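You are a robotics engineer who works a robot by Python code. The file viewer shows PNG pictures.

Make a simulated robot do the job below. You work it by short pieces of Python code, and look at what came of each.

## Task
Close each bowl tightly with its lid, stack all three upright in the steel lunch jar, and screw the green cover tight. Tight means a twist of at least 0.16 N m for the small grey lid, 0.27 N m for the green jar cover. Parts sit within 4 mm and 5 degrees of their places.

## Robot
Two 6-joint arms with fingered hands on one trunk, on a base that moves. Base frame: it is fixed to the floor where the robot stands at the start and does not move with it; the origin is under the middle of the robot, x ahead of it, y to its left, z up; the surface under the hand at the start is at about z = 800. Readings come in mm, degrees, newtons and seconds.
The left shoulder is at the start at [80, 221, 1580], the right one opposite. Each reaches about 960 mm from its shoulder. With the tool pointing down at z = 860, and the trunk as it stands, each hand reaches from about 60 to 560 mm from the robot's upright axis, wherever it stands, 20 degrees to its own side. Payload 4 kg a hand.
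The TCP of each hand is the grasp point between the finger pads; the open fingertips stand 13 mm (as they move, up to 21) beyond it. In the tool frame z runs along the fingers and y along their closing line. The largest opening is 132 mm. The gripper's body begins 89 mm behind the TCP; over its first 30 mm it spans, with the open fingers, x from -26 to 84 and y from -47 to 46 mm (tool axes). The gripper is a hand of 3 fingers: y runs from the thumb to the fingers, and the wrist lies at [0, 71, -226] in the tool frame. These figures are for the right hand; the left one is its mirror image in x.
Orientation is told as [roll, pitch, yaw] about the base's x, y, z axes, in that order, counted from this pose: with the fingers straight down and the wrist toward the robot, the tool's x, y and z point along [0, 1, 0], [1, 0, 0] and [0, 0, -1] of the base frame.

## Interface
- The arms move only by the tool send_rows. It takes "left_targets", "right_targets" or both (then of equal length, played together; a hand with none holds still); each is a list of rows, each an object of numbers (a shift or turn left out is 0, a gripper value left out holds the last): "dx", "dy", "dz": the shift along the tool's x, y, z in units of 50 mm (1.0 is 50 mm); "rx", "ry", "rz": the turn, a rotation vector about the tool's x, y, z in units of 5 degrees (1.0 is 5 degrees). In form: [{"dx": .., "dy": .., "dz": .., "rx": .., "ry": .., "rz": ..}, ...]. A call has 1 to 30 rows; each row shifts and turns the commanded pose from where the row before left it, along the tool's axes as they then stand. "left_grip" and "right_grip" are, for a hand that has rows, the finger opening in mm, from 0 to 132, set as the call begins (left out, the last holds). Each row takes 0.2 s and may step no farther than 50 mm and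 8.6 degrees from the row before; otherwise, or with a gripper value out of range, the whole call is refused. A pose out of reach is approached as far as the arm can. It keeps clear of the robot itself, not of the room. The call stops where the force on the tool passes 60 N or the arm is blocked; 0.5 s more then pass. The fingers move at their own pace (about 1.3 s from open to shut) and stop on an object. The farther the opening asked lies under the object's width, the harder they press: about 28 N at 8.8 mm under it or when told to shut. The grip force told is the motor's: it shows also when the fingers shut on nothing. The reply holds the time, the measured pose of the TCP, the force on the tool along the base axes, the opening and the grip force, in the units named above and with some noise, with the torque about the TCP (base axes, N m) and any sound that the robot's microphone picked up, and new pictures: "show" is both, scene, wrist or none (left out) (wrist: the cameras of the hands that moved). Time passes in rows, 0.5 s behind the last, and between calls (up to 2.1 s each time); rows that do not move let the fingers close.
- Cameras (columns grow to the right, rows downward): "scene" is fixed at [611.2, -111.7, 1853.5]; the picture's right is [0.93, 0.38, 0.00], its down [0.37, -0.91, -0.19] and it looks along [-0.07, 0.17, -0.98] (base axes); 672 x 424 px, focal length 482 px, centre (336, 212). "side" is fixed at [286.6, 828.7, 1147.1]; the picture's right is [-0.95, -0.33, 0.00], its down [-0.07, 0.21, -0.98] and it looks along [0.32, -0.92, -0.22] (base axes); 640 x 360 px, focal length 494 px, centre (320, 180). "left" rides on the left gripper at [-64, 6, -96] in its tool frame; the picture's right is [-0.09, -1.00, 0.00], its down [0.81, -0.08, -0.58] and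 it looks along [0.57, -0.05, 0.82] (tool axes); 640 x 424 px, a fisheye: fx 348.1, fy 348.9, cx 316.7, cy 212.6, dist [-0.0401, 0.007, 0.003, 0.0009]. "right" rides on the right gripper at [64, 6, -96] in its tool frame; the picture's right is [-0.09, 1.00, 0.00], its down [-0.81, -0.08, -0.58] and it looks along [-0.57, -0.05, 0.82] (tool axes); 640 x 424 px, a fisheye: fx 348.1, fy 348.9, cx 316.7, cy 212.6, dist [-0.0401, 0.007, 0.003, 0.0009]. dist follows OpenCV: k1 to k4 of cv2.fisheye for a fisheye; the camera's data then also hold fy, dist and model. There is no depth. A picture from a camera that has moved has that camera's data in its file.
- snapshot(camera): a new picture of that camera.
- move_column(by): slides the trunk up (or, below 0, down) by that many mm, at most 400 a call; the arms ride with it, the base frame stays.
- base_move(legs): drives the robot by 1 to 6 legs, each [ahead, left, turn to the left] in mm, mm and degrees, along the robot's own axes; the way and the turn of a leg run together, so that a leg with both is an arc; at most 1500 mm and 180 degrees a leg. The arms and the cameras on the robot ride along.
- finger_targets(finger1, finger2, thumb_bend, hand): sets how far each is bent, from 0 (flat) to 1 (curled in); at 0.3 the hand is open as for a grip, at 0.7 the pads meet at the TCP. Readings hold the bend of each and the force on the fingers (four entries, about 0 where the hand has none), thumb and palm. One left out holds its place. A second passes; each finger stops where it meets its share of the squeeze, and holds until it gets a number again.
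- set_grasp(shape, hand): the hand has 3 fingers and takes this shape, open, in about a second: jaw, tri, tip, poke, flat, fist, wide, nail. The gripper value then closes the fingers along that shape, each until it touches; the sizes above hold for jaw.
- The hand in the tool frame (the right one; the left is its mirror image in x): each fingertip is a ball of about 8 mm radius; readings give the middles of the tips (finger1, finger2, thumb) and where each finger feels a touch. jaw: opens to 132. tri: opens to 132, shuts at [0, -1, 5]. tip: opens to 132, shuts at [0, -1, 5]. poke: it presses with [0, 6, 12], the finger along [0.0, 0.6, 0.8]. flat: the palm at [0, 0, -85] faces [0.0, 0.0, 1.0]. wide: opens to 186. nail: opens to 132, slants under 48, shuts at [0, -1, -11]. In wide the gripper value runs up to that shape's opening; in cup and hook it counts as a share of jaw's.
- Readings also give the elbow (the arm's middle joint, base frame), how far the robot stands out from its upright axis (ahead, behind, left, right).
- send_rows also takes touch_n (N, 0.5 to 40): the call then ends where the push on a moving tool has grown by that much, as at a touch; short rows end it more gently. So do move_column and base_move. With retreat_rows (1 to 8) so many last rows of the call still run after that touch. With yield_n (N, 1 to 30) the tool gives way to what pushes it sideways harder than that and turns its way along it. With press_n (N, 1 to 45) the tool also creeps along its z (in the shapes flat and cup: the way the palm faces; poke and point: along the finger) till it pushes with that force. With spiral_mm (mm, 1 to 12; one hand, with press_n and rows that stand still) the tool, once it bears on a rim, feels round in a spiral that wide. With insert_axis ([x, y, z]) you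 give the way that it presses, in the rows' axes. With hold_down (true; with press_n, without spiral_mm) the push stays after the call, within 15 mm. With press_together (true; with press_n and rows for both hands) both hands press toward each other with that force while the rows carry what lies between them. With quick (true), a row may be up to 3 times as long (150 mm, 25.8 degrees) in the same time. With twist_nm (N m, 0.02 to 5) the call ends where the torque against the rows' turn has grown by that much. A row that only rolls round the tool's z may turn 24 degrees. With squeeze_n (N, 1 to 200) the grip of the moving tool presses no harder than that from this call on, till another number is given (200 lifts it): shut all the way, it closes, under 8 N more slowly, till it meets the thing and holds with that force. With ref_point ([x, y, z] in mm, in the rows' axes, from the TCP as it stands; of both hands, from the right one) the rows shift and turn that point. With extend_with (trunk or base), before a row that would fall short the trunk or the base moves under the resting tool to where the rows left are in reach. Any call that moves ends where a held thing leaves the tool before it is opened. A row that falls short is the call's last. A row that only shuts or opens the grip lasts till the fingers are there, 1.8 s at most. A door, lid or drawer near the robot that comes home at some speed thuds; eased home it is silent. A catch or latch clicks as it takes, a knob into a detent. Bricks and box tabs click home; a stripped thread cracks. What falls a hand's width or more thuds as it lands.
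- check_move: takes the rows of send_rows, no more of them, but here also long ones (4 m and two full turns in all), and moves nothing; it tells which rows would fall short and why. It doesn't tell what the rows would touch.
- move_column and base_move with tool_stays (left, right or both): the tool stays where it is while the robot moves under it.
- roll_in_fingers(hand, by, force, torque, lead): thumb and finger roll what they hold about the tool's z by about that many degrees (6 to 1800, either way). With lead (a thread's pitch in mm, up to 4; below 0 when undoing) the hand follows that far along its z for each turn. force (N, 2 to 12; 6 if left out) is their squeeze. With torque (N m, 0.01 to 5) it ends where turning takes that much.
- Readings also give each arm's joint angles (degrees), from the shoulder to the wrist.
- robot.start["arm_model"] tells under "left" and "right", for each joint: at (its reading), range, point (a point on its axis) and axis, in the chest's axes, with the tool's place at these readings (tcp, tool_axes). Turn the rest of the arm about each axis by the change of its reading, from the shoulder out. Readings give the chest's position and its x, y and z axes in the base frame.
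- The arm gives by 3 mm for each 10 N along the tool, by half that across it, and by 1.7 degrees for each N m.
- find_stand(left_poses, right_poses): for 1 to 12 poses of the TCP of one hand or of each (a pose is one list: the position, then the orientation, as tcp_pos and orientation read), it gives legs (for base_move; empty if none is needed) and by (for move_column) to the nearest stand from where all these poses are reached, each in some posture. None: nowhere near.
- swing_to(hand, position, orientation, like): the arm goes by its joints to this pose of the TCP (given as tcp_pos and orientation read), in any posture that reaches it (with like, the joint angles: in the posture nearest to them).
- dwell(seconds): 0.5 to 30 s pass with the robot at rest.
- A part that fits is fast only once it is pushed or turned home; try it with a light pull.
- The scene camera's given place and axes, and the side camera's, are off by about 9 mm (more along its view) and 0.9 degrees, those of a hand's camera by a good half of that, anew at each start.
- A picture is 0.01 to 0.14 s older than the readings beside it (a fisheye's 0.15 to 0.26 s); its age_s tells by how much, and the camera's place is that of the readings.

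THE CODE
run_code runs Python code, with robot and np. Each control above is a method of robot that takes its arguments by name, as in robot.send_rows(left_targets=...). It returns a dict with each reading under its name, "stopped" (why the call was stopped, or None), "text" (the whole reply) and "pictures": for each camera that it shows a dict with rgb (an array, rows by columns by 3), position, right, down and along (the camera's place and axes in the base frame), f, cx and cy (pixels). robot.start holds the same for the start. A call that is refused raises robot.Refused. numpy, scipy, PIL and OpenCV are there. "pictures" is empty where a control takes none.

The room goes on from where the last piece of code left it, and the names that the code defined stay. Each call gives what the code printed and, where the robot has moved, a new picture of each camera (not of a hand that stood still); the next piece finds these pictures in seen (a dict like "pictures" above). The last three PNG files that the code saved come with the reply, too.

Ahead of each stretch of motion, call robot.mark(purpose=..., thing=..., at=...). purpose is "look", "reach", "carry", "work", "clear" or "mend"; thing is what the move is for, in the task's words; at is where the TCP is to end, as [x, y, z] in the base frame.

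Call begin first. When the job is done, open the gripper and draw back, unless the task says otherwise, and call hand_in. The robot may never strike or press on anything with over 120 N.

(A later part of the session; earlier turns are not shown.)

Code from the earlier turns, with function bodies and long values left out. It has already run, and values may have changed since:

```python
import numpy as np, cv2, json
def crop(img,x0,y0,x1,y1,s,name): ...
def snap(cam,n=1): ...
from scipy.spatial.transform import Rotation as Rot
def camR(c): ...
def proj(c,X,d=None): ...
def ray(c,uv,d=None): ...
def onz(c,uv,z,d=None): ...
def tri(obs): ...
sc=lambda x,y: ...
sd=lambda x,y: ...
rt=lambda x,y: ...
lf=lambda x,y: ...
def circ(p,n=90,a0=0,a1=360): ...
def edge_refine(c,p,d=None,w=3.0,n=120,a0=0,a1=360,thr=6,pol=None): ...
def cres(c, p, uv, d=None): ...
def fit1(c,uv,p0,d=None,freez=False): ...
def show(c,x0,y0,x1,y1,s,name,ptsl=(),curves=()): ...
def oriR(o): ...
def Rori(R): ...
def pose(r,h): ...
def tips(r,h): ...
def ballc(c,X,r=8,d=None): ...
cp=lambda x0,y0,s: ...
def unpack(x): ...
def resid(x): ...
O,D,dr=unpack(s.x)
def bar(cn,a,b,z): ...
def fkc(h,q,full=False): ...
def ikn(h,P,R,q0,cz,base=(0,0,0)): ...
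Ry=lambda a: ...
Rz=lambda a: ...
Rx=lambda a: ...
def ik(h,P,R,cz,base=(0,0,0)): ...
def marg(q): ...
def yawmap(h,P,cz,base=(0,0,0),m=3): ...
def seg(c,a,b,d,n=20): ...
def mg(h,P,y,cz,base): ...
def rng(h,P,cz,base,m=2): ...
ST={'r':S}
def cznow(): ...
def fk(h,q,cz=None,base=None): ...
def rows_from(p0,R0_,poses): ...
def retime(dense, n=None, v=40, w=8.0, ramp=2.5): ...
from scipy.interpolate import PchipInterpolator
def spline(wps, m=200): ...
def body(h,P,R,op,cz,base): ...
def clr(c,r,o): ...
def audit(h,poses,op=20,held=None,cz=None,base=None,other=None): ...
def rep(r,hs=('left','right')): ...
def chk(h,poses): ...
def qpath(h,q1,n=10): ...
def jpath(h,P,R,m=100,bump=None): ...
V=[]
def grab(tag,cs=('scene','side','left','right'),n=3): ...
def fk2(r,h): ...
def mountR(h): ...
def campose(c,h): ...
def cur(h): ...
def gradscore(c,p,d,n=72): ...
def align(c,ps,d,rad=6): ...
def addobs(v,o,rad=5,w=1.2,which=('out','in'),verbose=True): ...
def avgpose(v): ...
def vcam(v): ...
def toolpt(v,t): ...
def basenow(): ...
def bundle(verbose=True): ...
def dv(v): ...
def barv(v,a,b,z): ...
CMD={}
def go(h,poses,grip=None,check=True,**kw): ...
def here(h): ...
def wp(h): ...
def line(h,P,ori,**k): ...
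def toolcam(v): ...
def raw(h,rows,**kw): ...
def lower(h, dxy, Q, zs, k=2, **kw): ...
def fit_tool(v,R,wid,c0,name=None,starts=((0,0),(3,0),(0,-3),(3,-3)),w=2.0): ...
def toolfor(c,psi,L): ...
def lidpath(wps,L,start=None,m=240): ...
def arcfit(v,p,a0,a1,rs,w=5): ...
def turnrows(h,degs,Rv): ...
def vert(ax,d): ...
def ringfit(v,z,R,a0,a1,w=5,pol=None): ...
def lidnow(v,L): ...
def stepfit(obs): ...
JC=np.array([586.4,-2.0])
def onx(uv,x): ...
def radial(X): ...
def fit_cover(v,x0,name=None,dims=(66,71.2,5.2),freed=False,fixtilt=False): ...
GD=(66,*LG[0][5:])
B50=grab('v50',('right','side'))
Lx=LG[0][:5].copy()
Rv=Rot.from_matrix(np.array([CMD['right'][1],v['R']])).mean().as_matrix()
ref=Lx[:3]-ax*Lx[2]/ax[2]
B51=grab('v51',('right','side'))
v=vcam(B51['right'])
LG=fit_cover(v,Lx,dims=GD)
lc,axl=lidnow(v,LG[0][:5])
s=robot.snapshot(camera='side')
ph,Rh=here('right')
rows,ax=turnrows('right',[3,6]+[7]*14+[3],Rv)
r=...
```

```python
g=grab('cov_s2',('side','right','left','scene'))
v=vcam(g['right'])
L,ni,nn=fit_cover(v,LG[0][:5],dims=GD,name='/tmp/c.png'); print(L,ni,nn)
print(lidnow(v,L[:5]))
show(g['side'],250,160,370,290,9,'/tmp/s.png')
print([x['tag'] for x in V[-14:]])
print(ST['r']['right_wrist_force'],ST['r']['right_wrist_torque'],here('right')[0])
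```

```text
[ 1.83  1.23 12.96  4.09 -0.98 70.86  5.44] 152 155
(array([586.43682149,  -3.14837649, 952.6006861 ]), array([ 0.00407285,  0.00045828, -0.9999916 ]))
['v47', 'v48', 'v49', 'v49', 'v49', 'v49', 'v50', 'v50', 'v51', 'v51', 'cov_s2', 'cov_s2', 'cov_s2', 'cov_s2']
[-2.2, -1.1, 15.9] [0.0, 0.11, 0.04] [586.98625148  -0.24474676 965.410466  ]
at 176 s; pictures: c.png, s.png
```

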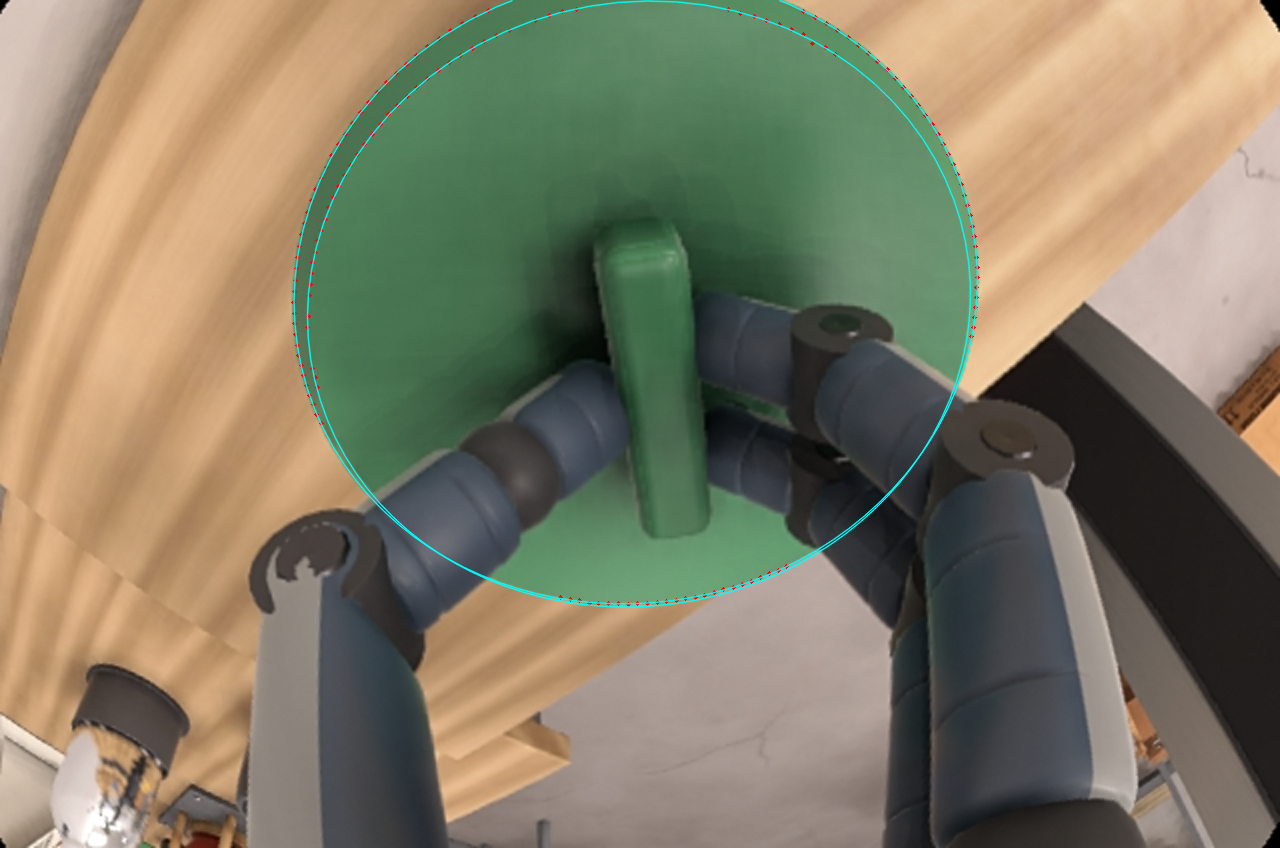

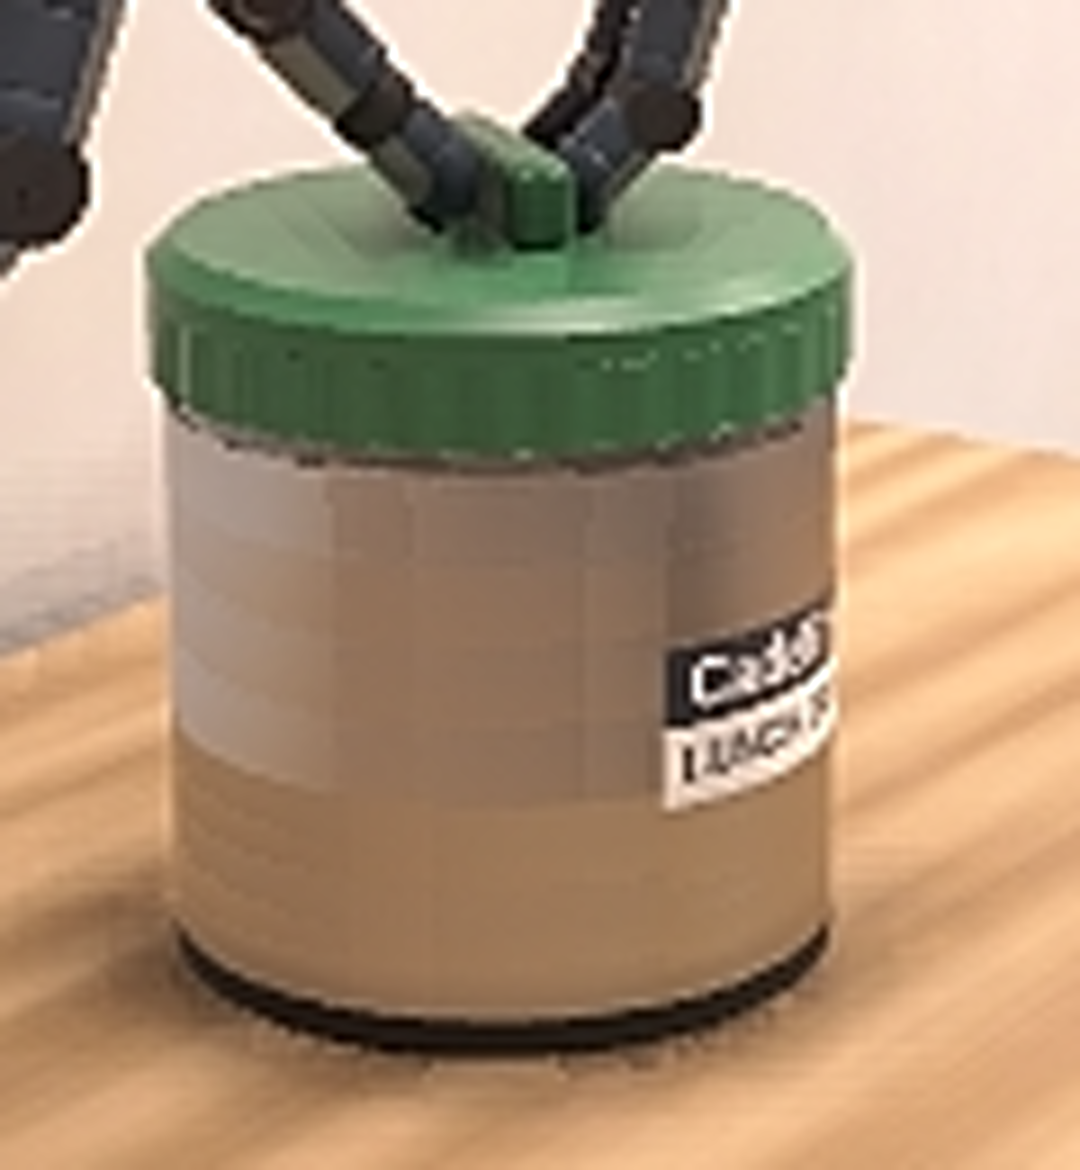

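```python
ph,Rh=here('right'); print(ph,Rori(Rh))
L2=np.array([1.8,0.3,14.2,4.05,-1.2])
c=np.array([586.4,-2.3,952.8])
print(toolfor(c,-145.4,L2)[0],Rori(toolfor(c,-145.4,L2)[1]))
for psi in (-145,-100,-60,-30,0,15,35):
    for dz in (0,10,20):
        P,R=toolfor(c+[0,0,dz],psi,L2); B,q=body('right',P,R,26,cznow(),basenow())
        print(psi,dz,None if q is None else np.round(q,1))
```

```text
[586.98625148  -0.24474676 965.410466  ] [   1.09296802   -3.88287664 -145.36681509]
[586.280199     0.16434252 966.90257649] [   1.20200242   -4.04970333 -145.44249841]
-145 0 [-23.5  16.6   0.   73.5   7.1 -54.8 165.8]
-145 10 [-23.5  16.5   0.   75.4   6.9 -56.6 166.1]
-145 20 [-23.5  16.4   0.   77.3   6.8 -58.3 166.3]
-100 0 [-19.3  20.1   0.   68.5  32.1 -71.2 113.1]
-100 10 [-19.3  19.9   0.   70.5  31.8 -72.8 114.1]
-100 20 [-19.3  19.8   0.   72.4  31.6 -74.2 115. ]
-60 0 [-18.2  26.9   0.   58.   35.3 -91.8  76.7]
-60 10 [-18.2  26.5   0.   60.3  35.4 -93.4  77.8]
-60 20 [-18.2  26.2   0.   62.4  35.5 -94.9  78.9]
-30 0 [ -19.2   32.9    0.    48.2   27.9 -103.9   50. ]
-30 10 [ -19.2   32.2    0.    50.9   28.2 -105.8   51. ]
-30 20 [ -19.2   31.7    0.    53.5   28.5 -107.6   52. ]
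0 0 [ -21.2   38.1    0.    39.    14.  -110.3   21.7]
0 10 [ -21.2   37.1    0.    42.5   14.3 -112.7   22.4]
0 20 [ -21.2   36.3    0.    45.6   14.5 -115.    23. ]
15 0 [ -22.5   39.8    0.    35.9    5.7 -111.2    7.4]
15 10 [ -22.5   38.6    0.    39.7    5.8 -113.9    7.7]
15 20 [ -22.5   37.7    0.    43.1    5.9 -116.3    8. ]
35 0 [ -24.3   40.5    0.    34.6   -5.7 -110.6  -11.5]
35 10 [ -24.3   39.2    0.    38.7   -5.8 -113.4  -11.8]
35 20 [ -24.3   38.3    0.    42.1   -6.  -115.9  -12.1]
at 176 s; pictures: none, as the robot has not moved
```

```python
def rp(wps,start=None,m=240):
    # x,y,z(cover top ref),psi,tilt
    W=np.array(wps,float); d=np.r_[0,np.cumsum(np.sqrt(np.maximum(np.linalg.norm(np.diff(W[:,:3],axis=0),axis=1),np.abs(np.diff(W[:,3]))*3)+1e-6))]
    u=np.linspace(0,d[-1],m); X=PchipInterpolator(d,W)(u); out=[toolfor(x[:3],x[3],[0.8,0.3+(x[4]-4)*.1,14.2,x[4],0.0]) for x in X]
    if start is not None:
        dp=start[0]-out[0][0]; dr=Rot.from_matrix(out[0][1].T@start[1]).as_rotvec()
        out=[(p+dp*max(0,1-t/d[2]),R@Rot.from_rotvec(dr*max(0,1-t/d[2])).as_matrix()) for (p,R),t in zip(out,u)]
    return out
# bar direction in the tool frame now
q=toolcam(v)
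wps=[[*c[:2],c[2]+1,-145.4,4],[*c[:2],c[2]+21,-143,4],[*c[:2],c[2]+24,-120,4],[*c[:2],c[2]+24,-30,6],[*c[:2],c[2]+24,10,8],[*c[:2],c[2]+23,34.6,7.5]]
dense=rp(wps,start=here('right'))
ps=retime(dense,v=14,w=20,ramp=2.5)
audit('right',ps,26)
for P,R in ps: print(P.round(1),np.round(Rori(R),1))
print(robot.check_move(right_targets=rows_from(*here('right'),ps))['text'][:400])
for tl in (4,5,6):
  for dz in (0,8,16):
    P,R=toolfor(c+[0,0,dz],34.6,[0.8,0.3,14.2,tl,0]); B,q=body('right',P,R,26,cznow(),basenow()); print(tl,dz,np.round(q,1))
```

```text
right 12 rows; margins [6, 7, 25, 43, 33, 23, 14, 6, 1, -1, -2, -1] {'wall': (123, 'wrist', 7), 'table': (155, 'tip', 0), 'jar': (17, 'tip', 0), 'arm': (145, 'wrist/wrist', 11)}
[587.   -0.3 971. ] [   1.    -3.9 -145.2]
[587.   -0.4 982.2] [   0.8   -3.9 -144.2]
[586.6  -0.7 990.2] [   0.2   -4.  -129. ]
[586.1  -0.8 990.9] [   0.    -4.1 -109. ]
[585.6  -0.9 990.9] [  0.   -4.4 -89.1]
[585.1  -1.1 990.9] [  0.   -4.9 -69.1]
[584.6  -1.5 990.9] [  0.   -5.4 -49.2]
[584.3  -2.  990.9] [  0.   -6.  -29.2]
[583.9  -2.7 990.8] [ 0.  -7.1 -9.3]
[583.9  -3.6 990.8] [-0.  -8.  10.7]
[584.4  -4.2 990.3] [-0.  -7.9 26.6]
[584.8  -4.4 989.8] [ 0.  -7.5 34.6]
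right hand would fall short: row 10, 11, 12 (row 10: joint 5 at its end (1 is at the shoulder); short by 2.0 mm and 7.0 degrees; no clear posture reaches the last pose from here; it does with the base 0.0 mm ahead and 300.0 to the left; it does with the tool turned by [15.0, -3.0, 1.0] degrees about the base axes; with extend_with the robot looks for a place from which the rows are in reach)
right
4 0 [ -24.8   40.2    0.    35.2   -6.1 -110.9  -10.2]
4 8 [ -24.8   39.2    0.    38.4   -6.2 -113.1  -10.4]
4 16 [ -24.8   38.4    0.    41.3   -6.3 -115.1  -10.7]
5 0 [ -24.7   38.6    0.    38.2   -6.1 -111.3  -10.3]
5 8 [ -24.7   37.8    0.    41.1   -6.2 -113.4  -10.6]
5 16 [ -24.7   37.1    0.    43.7   -6.2 -115.3  -10.8]
6 0 [ -24.7   37.2    0.    40.9   -6.  -111.6  -10.5]
6 8 [ -24.7   36.5    0.    43.6   -6.  -113.5  -10.7]
6 16 [ -24.7   35.9    0.    46.    -6.1 -115.3  -10.9]
at 176 s; pictures: scene, side
```

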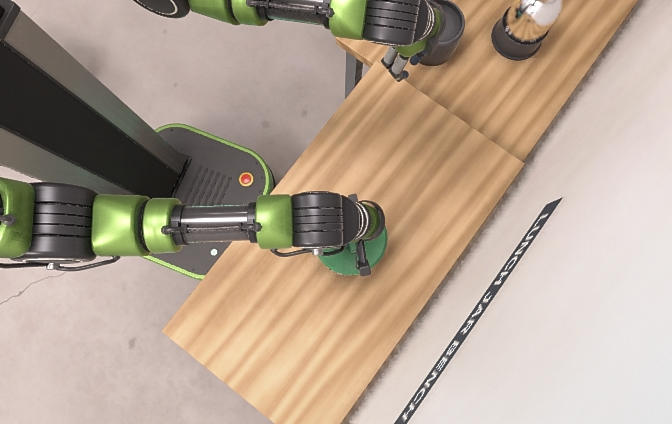

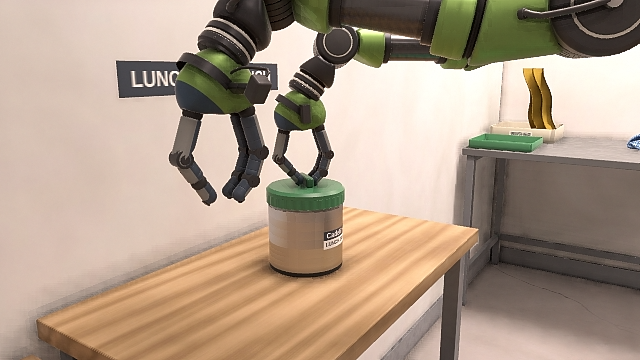

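```python
for tl in (-2,-1,0,1,2,3):
  s=''
  for psi,dz in ((0,24),(15,24),(25,24),(34.6,24),(34.6,12),(34.6,0),(20,-2),(0,-3)):
    P,R=toolfor(c+[0,0,dz],psi,[0.8,0.3,14.2,tl,0]); B,q=body('right',P,R,26,cznow(),basenow()); s+=' | '+('None' if q is None else f'{q[3]:.0f} {q[5]:.1f}')
  print(tl,s)
for tl in (0,1,2):
  for ro in (-3,3):
    s=''
    for psi,dz in ((0,24),(15,24),(25,24),(34.6,24),(34.6,12),(34.6,0)):
        P,R=toolfor(c+[0,0,dz],psi,[0.8,0.3,14.2,tl,ro]); B,q=body('right',P,R,26,cznow(),basenow()); s+=' | '+('None' if q is None else f'{q[3]:.0f} {q[5]:.1f}')
    print(tl,ro,s)
```

```text
-2  | 28 -113.0 | 21 -112.0 | 20 -111.5 | 22 -112.0 | None | None | None | None
-1  | 32 -114.0 | 28 -114.2 | 27 -114.1 | 28 -114.1 | 16 -107.3 | None | None | None
0  | 35 -114.7 | 32 -115.4 | 31 -115.4 | 32 -115.2 | 25 -110.8 | None | None | 17 -103.3
1  | 38 -115.1 | 36 -116.1 | 35 -116.2 | 36 -116.0 | 30 -112.3 | 21 -107.0 | 17 -105.0 | 25 -106.5
2  | 41 -115.4 | 39 -116.6 | 38 -116.8 | 39 -116.5 | 34 -113.2 | 27 -109.0 | 25 -108.3 | 30 -107.8
3  | 43 -115.6 | 41 -117.0 | 41 -117.2 | 41 -116.8 | 37 -113.7 | 32 -110.2 | 30 -109.7 | 33 -108.6
0 -3  | 38 -115.3 | 33 -115.7 | 31 -115.2 | 30 -114.6 | 22 -109.5 | None
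0 3  | 32 -113.7 | 30 -114.9 | 31 -115.4 | 33 -115.6 | 27 -111.5 | None
1 -3  | 41 -115.6 | 36 -116.3 | 35 -116.1 | 34 -115.5 | 28 -111.5 | 15 -104.2
1 3  | 35 -114.4 | 34 -115.8 | 35 -116.2 | 37 -116.3 | 32 -112.7 | 24 -108.0
2 -3  | 43 -115.7 | 39 -116.8 | 38 -116.7 | 37 -116.1 | 32 -112.6 | 25 -108.0
2 3  | 38 -114.9 | 37 -116.4 | 38 -116.8 | 40 -116.7 | 35 -113.5 | 29 -109.6
at 176 s; pictures: none, as the robot has not moved
```

```python
seenop=set()
for x in V:
    rd=x.get('rd')
    if not rd: continue
    for h in ('left','right'):
        try:
            o=rd[h+'_opening']; t=np.array(rd[h+'_fingertips']); k=(h,round(o/3))
            if k in seenop: continue
            seenop.add(k); print(x['tag'],h,o,rd[h+'_grasp_force'],rd[h+'_shape'],t[:,1].round(1),t[:,2].round(1))
        except Exception as e: pass
```

```text
v0 left 131.9 0.0 jaw [ 73.6  74.5 -74.2] [5.1 5.2 3.8]
v0 right 132.0 0.1 jaw [ 74.4  73.6 -74.5] [5.  4.7 3.7]
v1 left 17.3 0.1 jaw [ 15.5  15.7 -18.3] [5.1 5.  3.8]
v1 right 16.0 0.0 jaw [ 15.9  16.1 -18.3] [5.3 5.5 4.5]
v5 left 5.3 28.3 jaw [ 8.9  8.8 -9.1] [5.9 5.6 3.2]
v8 left 8.2 28.3 jaw [ 9.9 10.2 -9. ] [3.9 4.9 2.5]
v11 right 16.6 0.1 jaw [ 15.9  16.1 -17. ] [5.3 5.5 4.3]
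v12 right 5.8 28.1 jaw [ 8.9  9.8 -9.3] [4.3 4.4 3.2]
v28 right 8.0 28.5 jaw [10.5 10.2 -8.3] [3.9 4.5 2.4]
v41 left 15.2 0.1 jaw [ 16.2  14.7 -16.3] [5.  4.4 4.1]
v46 right 26.8 0.0 jaw [ 21.6  21.4 -22. ] [4.8 5.4 3.5]
v48 right 11.1 27.7 jaw [ 12.8  13.7 -11.1] [5.7 4.2 2.3]
at 176 s; pictures: none, as the robot has not moved
```

```python
def rp(wps,start=None,m=240):
    W=np.array(wps,float); d=np.r_[0,np.cumsum(np.sqrt(np.maximum(np.linalg.norm(np.diff(W[:,:3],axis=0),axis=1),np.abs(np.diff(W[:,3]))*3)+1e-6))]
    u=np.linspace(0,d[-1],m); X=PchipInterpolator(d,W)(u); out=[toolfor(x[:3],x[3],[0.3,0.5,14.2,x[4],0.0]) for x in X]
    if start is not None:
        dp=start[0]-out[0][0]; dr=Rot.from_matrix(out[0][1].T@start[1]).as_rotvec()
        out=[(p+dp*max(0,1-t/d[2]),R@Rot.from_rotvec(dr*max(0,1-t/d[2])).as_matrix()) for (p,R),t in zip(out,u)]
    return out
def regrip_path(start):
    wps=[[*c[:2],c[2]+1,-145.4,4],[*c[:2],c[2]+9,-144,3.8],[*c[:2],c[2]+10,-125,3.5],[*c[:2],c[2]+9,-30,3],[*c[:2],c[2]+6,10,3],[*c[:2],c[2]+3.5,34.6,3]]
    dense=rp(wps,start=start)
    return retime(dense,v=5,w=20,ramp=3.0)
ps=regrip_path(here('right'))
audit('right',ps,78)
for P,R in ps: print(P.round(1),np.round(Rori(R),1))
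print(robot.check_move(right_targets=rows_from(*here('right'),ps))['text'][:200])
```

```text
right 13 rows; margins [6, 6, 11, 35, 42, 32, 22, 14, 7, 3, 2, 3, 3] {'wall': (109, 'wrist', 8), 'table': (149, 'tip', 0), 'jar': (11, 'tip', 0), 'arm': (143, 'wrist/wrist', 12)}
[587.   -0.3 967. ] [   1.    -3.9 -145.3]
[587.   -0.4 970.3] [   1.    -3.8 -145. ]
[587.1  -0.7 975.1] [   0.6   -3.6 -140.9]
[586.9  -1.  976.9] [  -0.    -3.5 -121.4]
[586.4  -0.9 976.8] [  -0.    -3.3 -101.9]
[585.9  -1.1 976.7] [ -0.   -3.2 -82.4]
[585.6  -1.3 976.5] [ -0.   -3.1 -62.9]
[585.3  -1.7 976.2] [ -0.   -3.  -43.4]
[585.1  -2.1 975.7] [  0.   -3.  -23.9]
[585.1  -2.5 974.3] [-0.  -3.  -4.4]
[585.3  -2.9 972.5] [ 0.  -3.  15.1]
[585.4  -3.1 971.2] [ 0.  -3.  28.1]
[585.5  -3.3 970.5] [ 0.  -3.  34.6]
every row is in reach
right fingertips at the last pose, as now bent (base frame): [[588.0, 13.0, 958.0], [603.0, -6.0, 957.0], [575.0, -11.0, 959.0]]
at 176 s; pictures: scene, side
```

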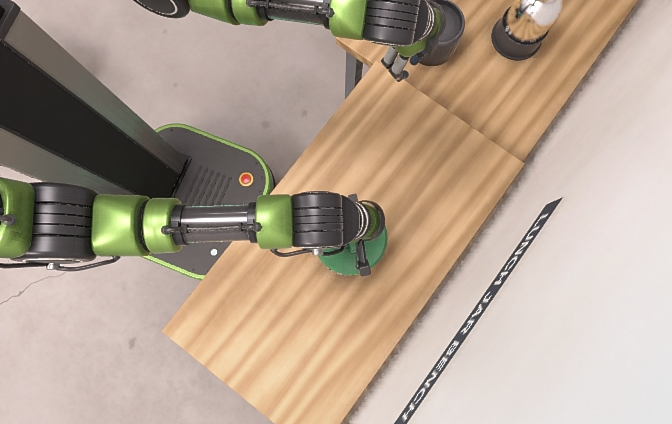

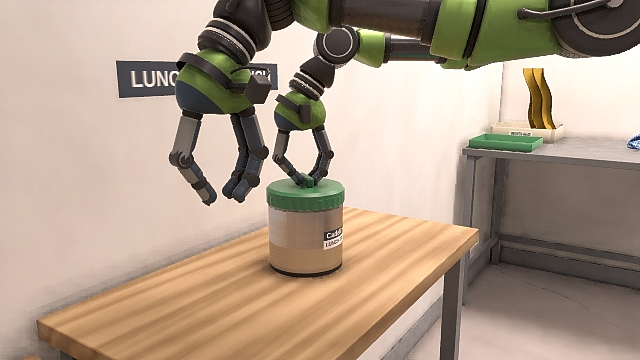

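```python
robot.mark(purpose='reach',thing='green cover',at=[585.5,-3.3,968.0])
r=raw('right',[vert(ax,-4),vert(ax,-3.5)])
CMD['right']=here('right')
assert abs(r['right_wrist_force'][2])<8
ps=regrip_path(CMD['right'])
r=go('right',ps,grip=78,quick=True,show='both')
```

```text
t 176.4 stopped: None | chest z 1580.2 base [16.0, -2.9, 0.3]
  right [587.4, -0.6, 965.6] [1.1, -4.2, -145.4] F [-0.6, -1.2, 3.0] T [-0.04, 0.07, 0.05] open 12.1 grip 28.3 [13.4, 14.4, 0.0, 0.0, 26.9, 0.0] q [-23.7, 15.6, 0.0, 75.2, 6.7, -55.4, 166.7]
  extra {'right_touch': [[10.8, 7.4, 4.1], [-12.4, 9.3, 3.8], [0.4, -5.4, 3.3]], "right joints allow a turn about the tool's z of": [0.0, -130.0]}
t 179.6 stopped: None | chest z 1581.8 base [15.9, -2.9, 0.3]
  right [585.6, -3.9, 968.6] [0.2, -2.7, 34.6] F [-1.0, -0.1, 0.1] T [0.0, 0.0, 0.01] open 78.5 grip 0.0 [0.0, 0.1, 0.1, 0.0, 0.0, 0.0] q [-25.0, 38.3, 0.0, 39.2, -6.2, -114.1, -10.2]
  extra {"right joints allow a turn about the tool's z of": [180.0, -160.0]}
at 180 s; pictures: scene, right, side
```

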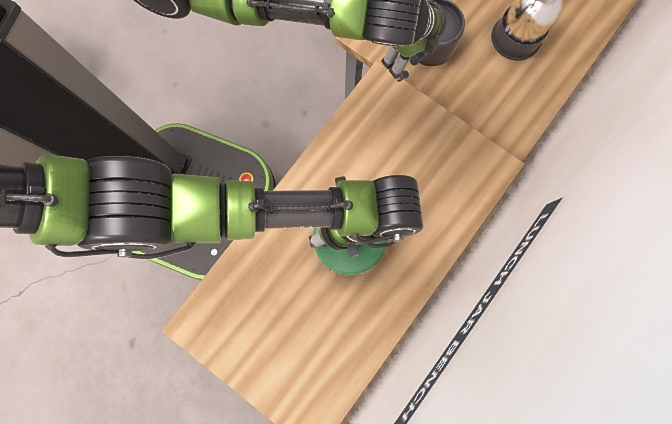

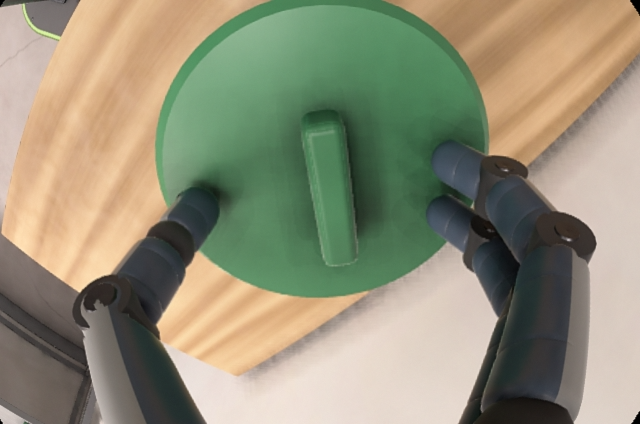

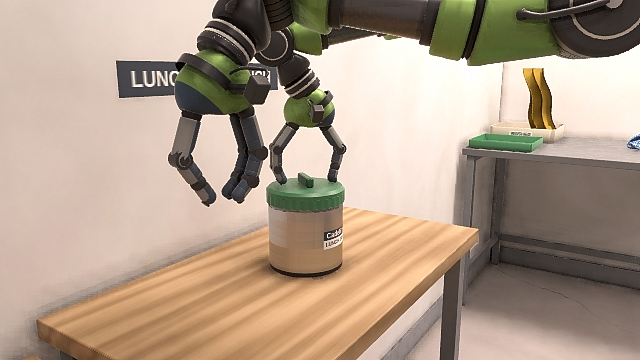

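```python
g=grab('cov_re',('right','side'))
v=vcam(g['right'])
L,ni,nn=fit_cover(v,[0.5,1.5,15.5,3,0],dims=GD,name='/tmp/c.png'); print(L,ni,nn)
print(lidnow(v,L[:5]))
print(here('right')[0],Rori(here('right')[1]),CMD['right'][0])
```

```text
[ 0.15  2.45 16.87  2.95 -0.62 70.86  5.44] 185 186
(array([587.0834592 ,  -2.10948525, 952.82078186]), array([ 0.00167967, -0.00878008, -0.99996004]))
[584.51639519  -4.11953995 969.55373625] [ 0.15133139 -2.74325904 34.64050731] [585.54761825  -3.25247844 970.45437142]
at 180 s; pictures: c.png
```

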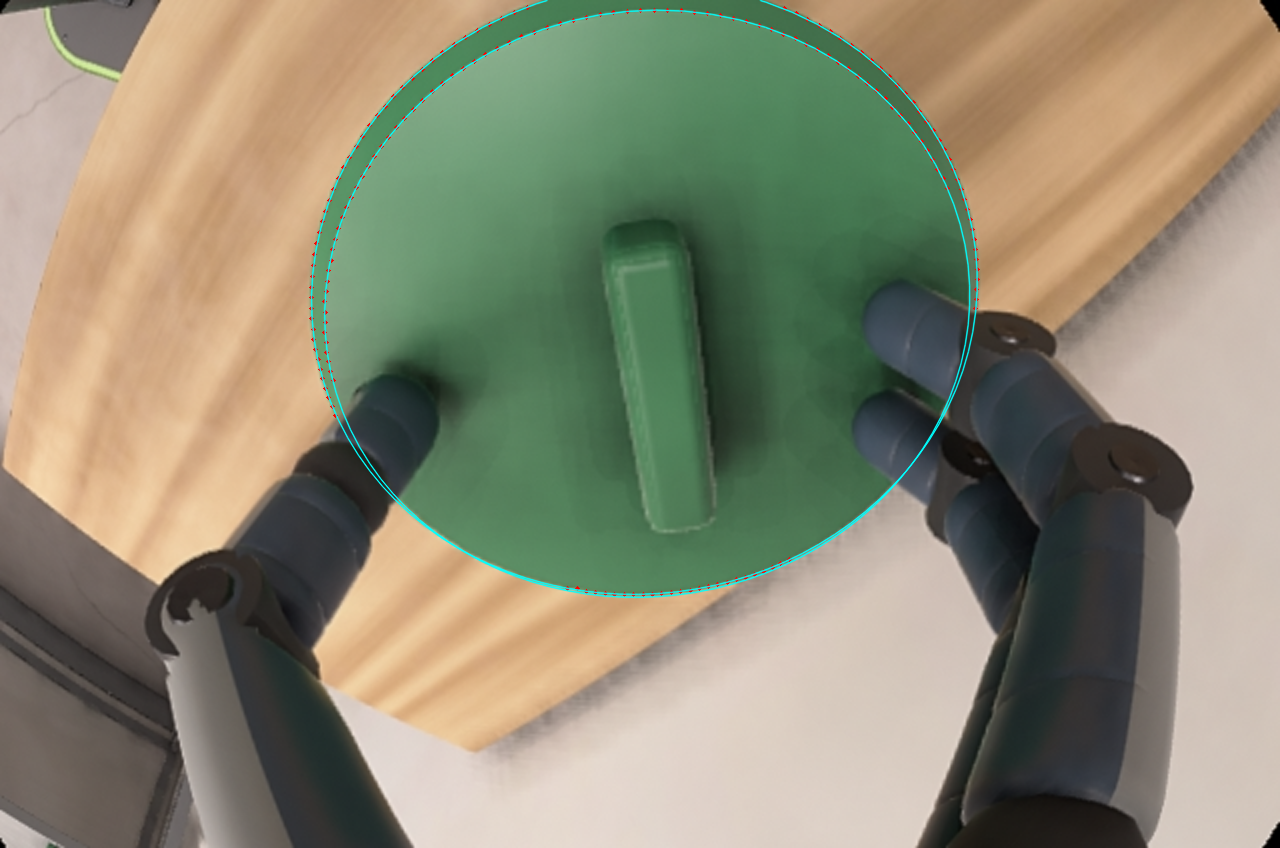

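```python
r=raw('right',[dict(dy=1.2/50,dz=0.4/50),dict(dy=1.0/50,dz=0.8/50),dict(dz=1.0/50),dict(dz=0.0)],grip=0)
g=grab('cov_re2',('right',))
v=vcam(g['right'])
L,ni,nn=fit_cover(v,[0.2,0.3,14.6,3,-0.6],dims=GD,name='/tmp/c.png'); print(L,ni,nn)
print(lidnow(v,L[:5]))
```

```text
t 181.0 stopped: None | chest z 1581.8 base [15.9, -2.9, 0.3]
  right [585.1, -3.5, 967.4] [-0.1, -2.6, 34.6] F [-0.9, -0.7, 2.9] T [-0.08, 0.08, -0.01] open 49.2 grip 0.2 [0.0, 0.1, 0.1, 0.0, 2.6, 0.0] q [-25.2, 39.4, 0.0, 37.0, -6.2, -113.1, -9.9]
  extra {'right_touch': [None, None, [0.2, -40.0, 15.0]], "right joints allow a turn about the tool's z of": [180.0, -160.0]}
[-0.28  0.06 15.78  2.67 -0.21 70.86  5.44] 187 187
(array([586.14006823,  -2.60397184, 952.52121448]), array([ 0.00160751, -0.00475081, -0.99998742]))
at 181 s; pictures: scene, right, side, c.png
```

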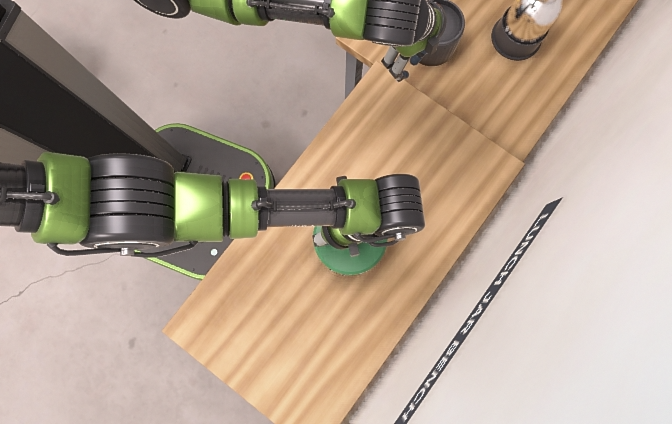

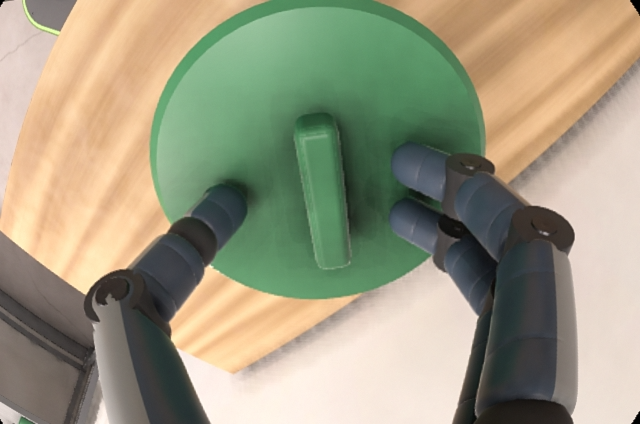

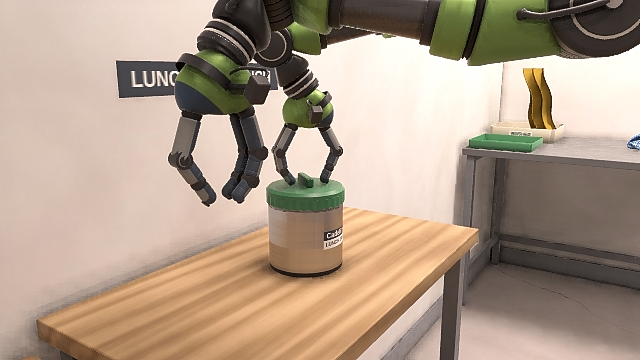

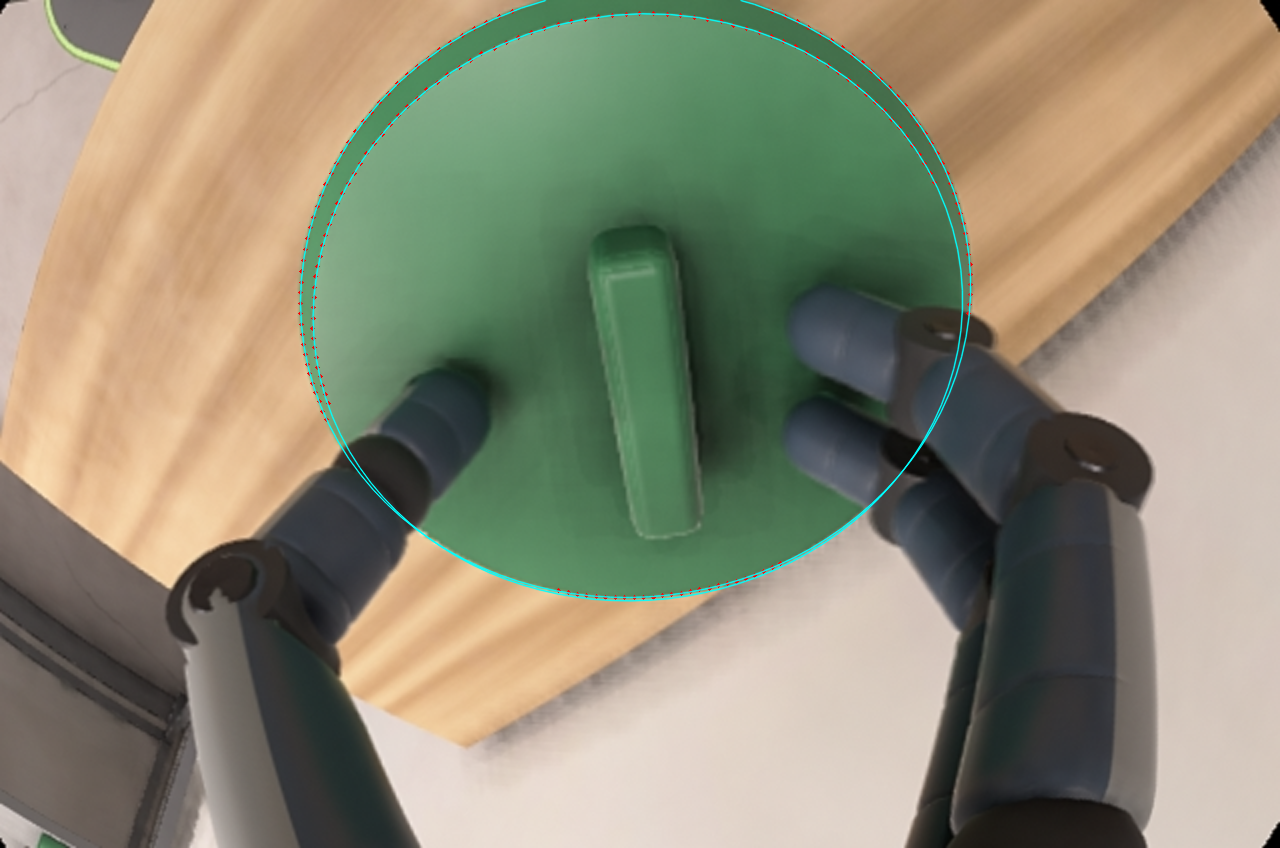

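```python
r=raw('right',[dict(dz=-1.5/50),dict(dz=0.0),dict(dz=0.0)],grip=0)
g=grab('cov_re3',('right',))
v=vcam(g['right'])
L,ni,nn=fit_cover(v,[0.2,0.3,15.6,3,-0.6],dims=GD,name='/tmp/c.png'); print(L,ni,nn)
print(lidnow(v,L[:5]))
```

```text
t 183.2 stopped: None | chest z 1580.8 base [16.0, -2.9, 0.3]
  right [586.4, -2.4, 966.0] [0.0, -2.8, 34.6] F [0.8, 0.5, -3.5] T [0.04, -0.01, 0.02] open 9.1 grip 27.7 [13.7, 13.9, 0.0, 0.1, 26.8, 0.0] q [-25.2, 39.1, 0.0, 37.6, -6.2, -113.1, -9.9]
  extra {'left_mean force': [0.27, 0.04, 0.45], 'right_mean force': [0.99, 0.71, -1.74], 'right_touch': [[10.7, 6.0, 5.2], [-12.6, 7.1, 5.4], [-0.3, -6.6, 4.5]], "right joints allow a turn about the tool's z of": [180.0, -160.0]}
[-0.26 -0.66 14.84  2.84 -0.22 70.86  5.44] 193 194
(array([587.10839902,  -2.22227734, 951.85613288]), array([ 0.00163362, -0.00353507, -0.99999242]))
at 183 s; pictures: scene, right, side, c.png
```

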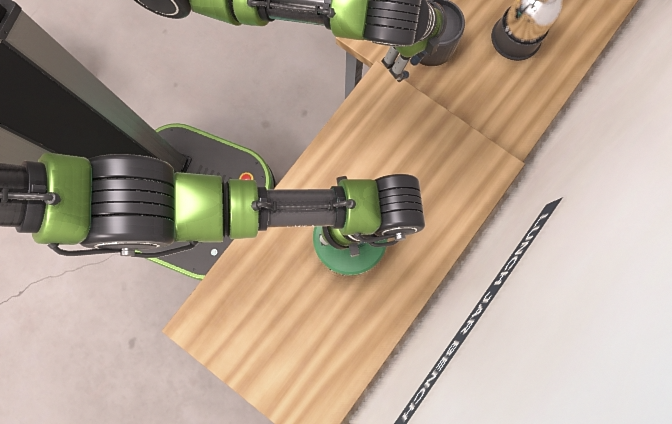

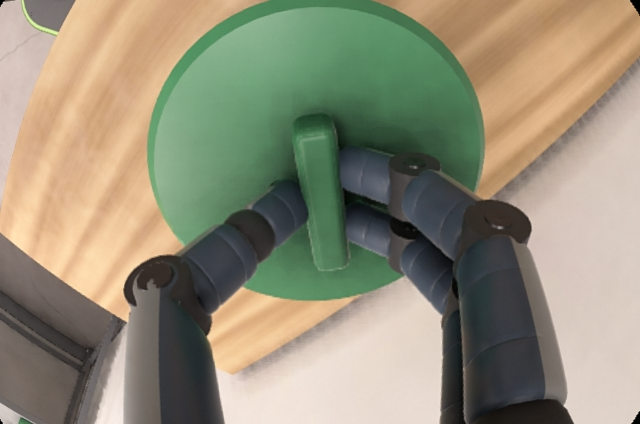

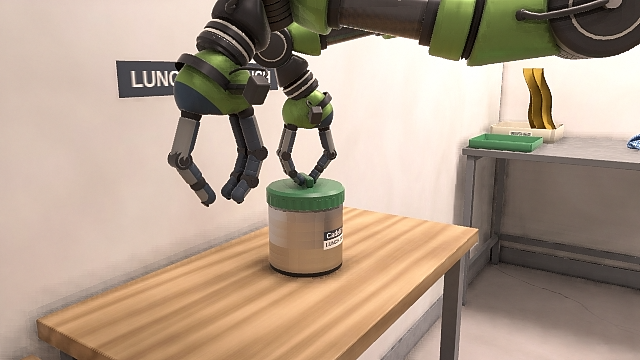

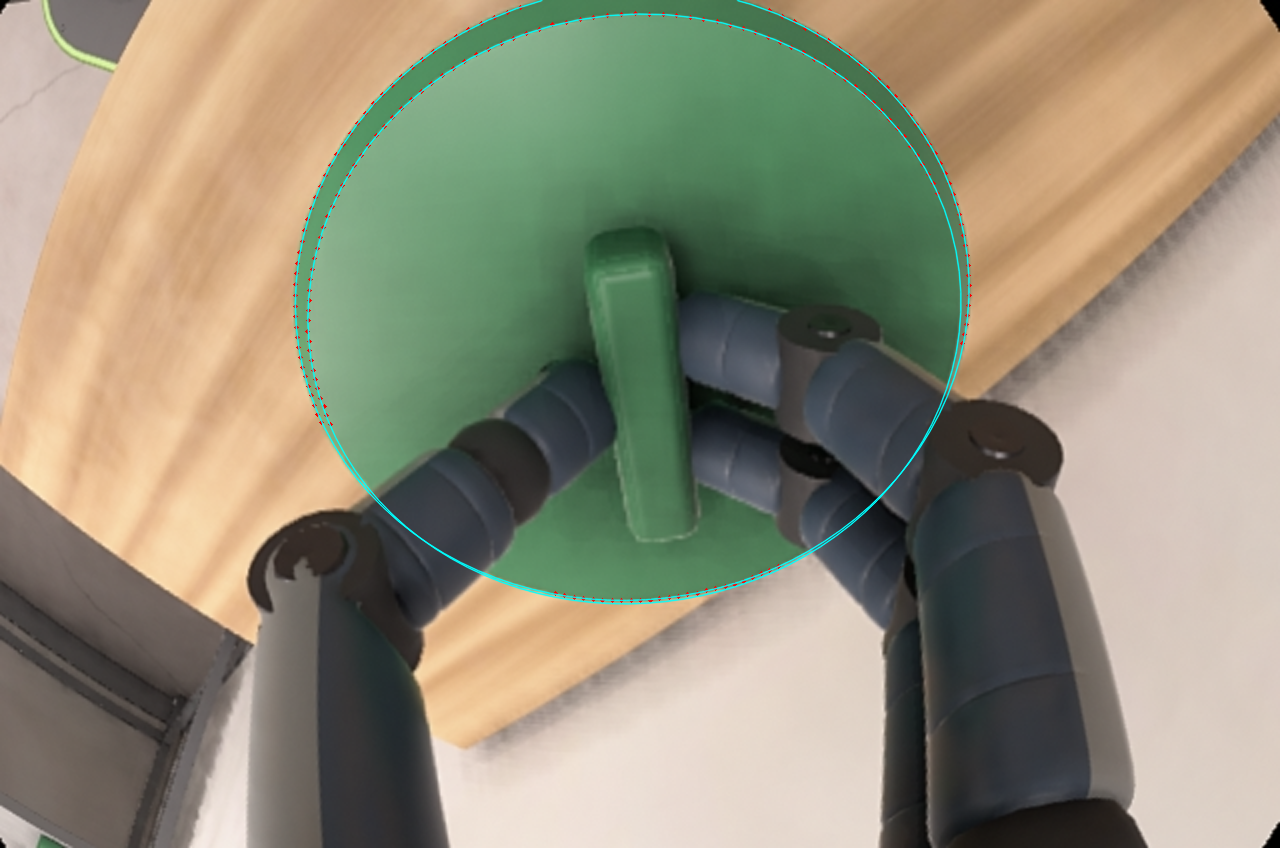

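```python
ph,Rv=here('right')
rows,ax=turnrows('right',[2,4,6]+[7]*22+[6,4,2],Rv)
ref=np.array(L[:3])-ax*L[2]/ax[2]; print(ax,ref)
robot.mark(purpose='work',thing='green cover',at=[float(x) for x in ph-[0,0,2]])
r=raw('right',rows,press_n=20,insert_axis=ax.round(4).tolist(),twist_nm=0.26,ref_point=[float(x) for x in ref],show='both')
print([l for l in r['text'].split('\n') if 'sound' in l or 'stop' in l or 'heard' in l])
```

```text
[-0.00000089 -0.04888407  0.99880446] [-0.25998675  0.06630786  0.        ]
t 189.3 stopped: None | chest z 1580.5 base [15.9, -2.9, 0.3]
  right [587.2, -2.6, 964.0] [0.0, -2.5, -143.2] F [-5.5, -1.8, 17.2] T [-0.05, 0.02, 0.11] open 12.4 grip 28.2 [17.0, 17.4, 0.1, 0.0, 33.1, 0.0] q [-22.4, 15.0, 0.0, 75.1, 10.8, -54.0, 162.2]
  extra {'right_touch': [[10.7, 5.6, 4.5], [-11.7, 7.1, 3.6], [0.1, -8.1, 3.5]], "right joints allow a turn about the tool's z of": [0.0, -120.0]}
[]
at 189 s; pictures: scene, right, side
```

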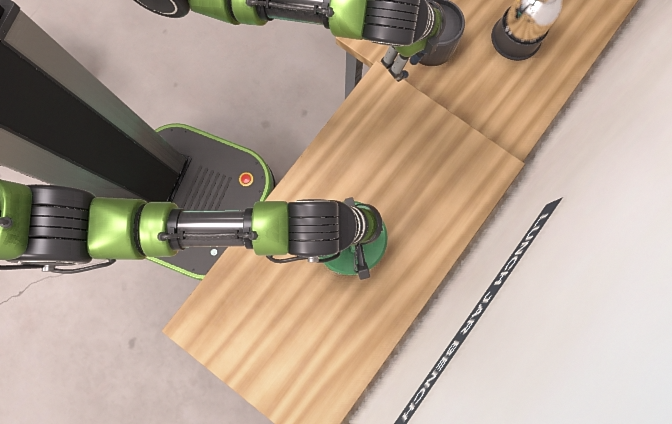

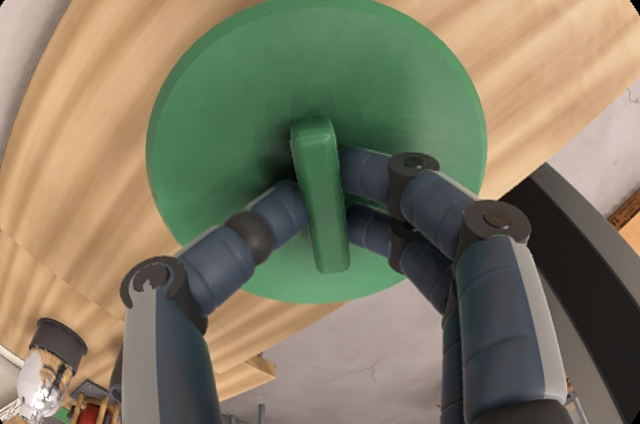

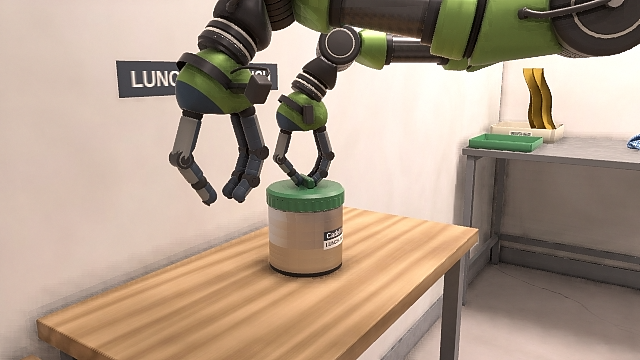

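```python
g=grab('cov_s3',('right','side'),n=5)
v=vcam(g['right'])
L,ni,nn=fit_cover(v,[-0.2,-0.3,13.2,2.8,-0.2],dims=GD); print(L,ni,nn)
print(lidnow(v,L[:5]))
sides=[x for x in V if x['cam']=='side'][-6:]
print([x['tag'] for x in sides])
def green_edges(x):
    im=x['f32']; gr=(im[...,1]-im[...,0])/(im.sum(2)+30)
    out=[]
    for c0,c1 in ((278,286),(300,312),(324,334)):
        pr=gr[200:222,c0:c1].mean(1); th=(pr[:4].mean()+pr[-4:].mean())/2
        i=np.where((pr[:-1]>th)&(pr[1:]<=th))[0]
        out.append(round(200+i[-1]+(pr[i[-1]]-th)/(pr[i[-1]]-pr[i[-1]+1]),2) if len(i) else None)
    return out
for x in sides: print(x['tag'],green_edges(x))
show(g['side'],250,160,370,290,9,'/tmp/s.png')
print(np.linalg.norm(np.array(g['side']['position'])-[586,-2,930])/g['side']['f'],'mm/px')
```

```text
[-0.34 -0.7  12.7   2.42 -0.36 70.86  5.44] 158 161
(array([586.42748043,  -2.28774196, 951.40430891]), array([-0.00591034,  0.00362397, -0.99997597]))
['v49', 'v50', 'v51', 'cov_s2', 'cov_re', 'cov_s3']
v49 [np.float64(212.65), np.float64(212.68), np.float64(210.05)]
v50 [np.float64(205.84), np.float64(207.72), np.float64(205.81)]
v51 [np.float64(207.48), np.float64(209.4), np.float64(207.43)]
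cov_s2 [np.float64(208.18), np.float64(210.04), np.float64(207.89)]
cov_re [np.float64(208.18), np.float64(210.09), np.float64(207.81)]
cov_s3 [np.float64(209.3), np.float64(211.12), np.float64(208.85)]
1.8388368501073056 mm/px
at 189 s; pictures: s.png
```

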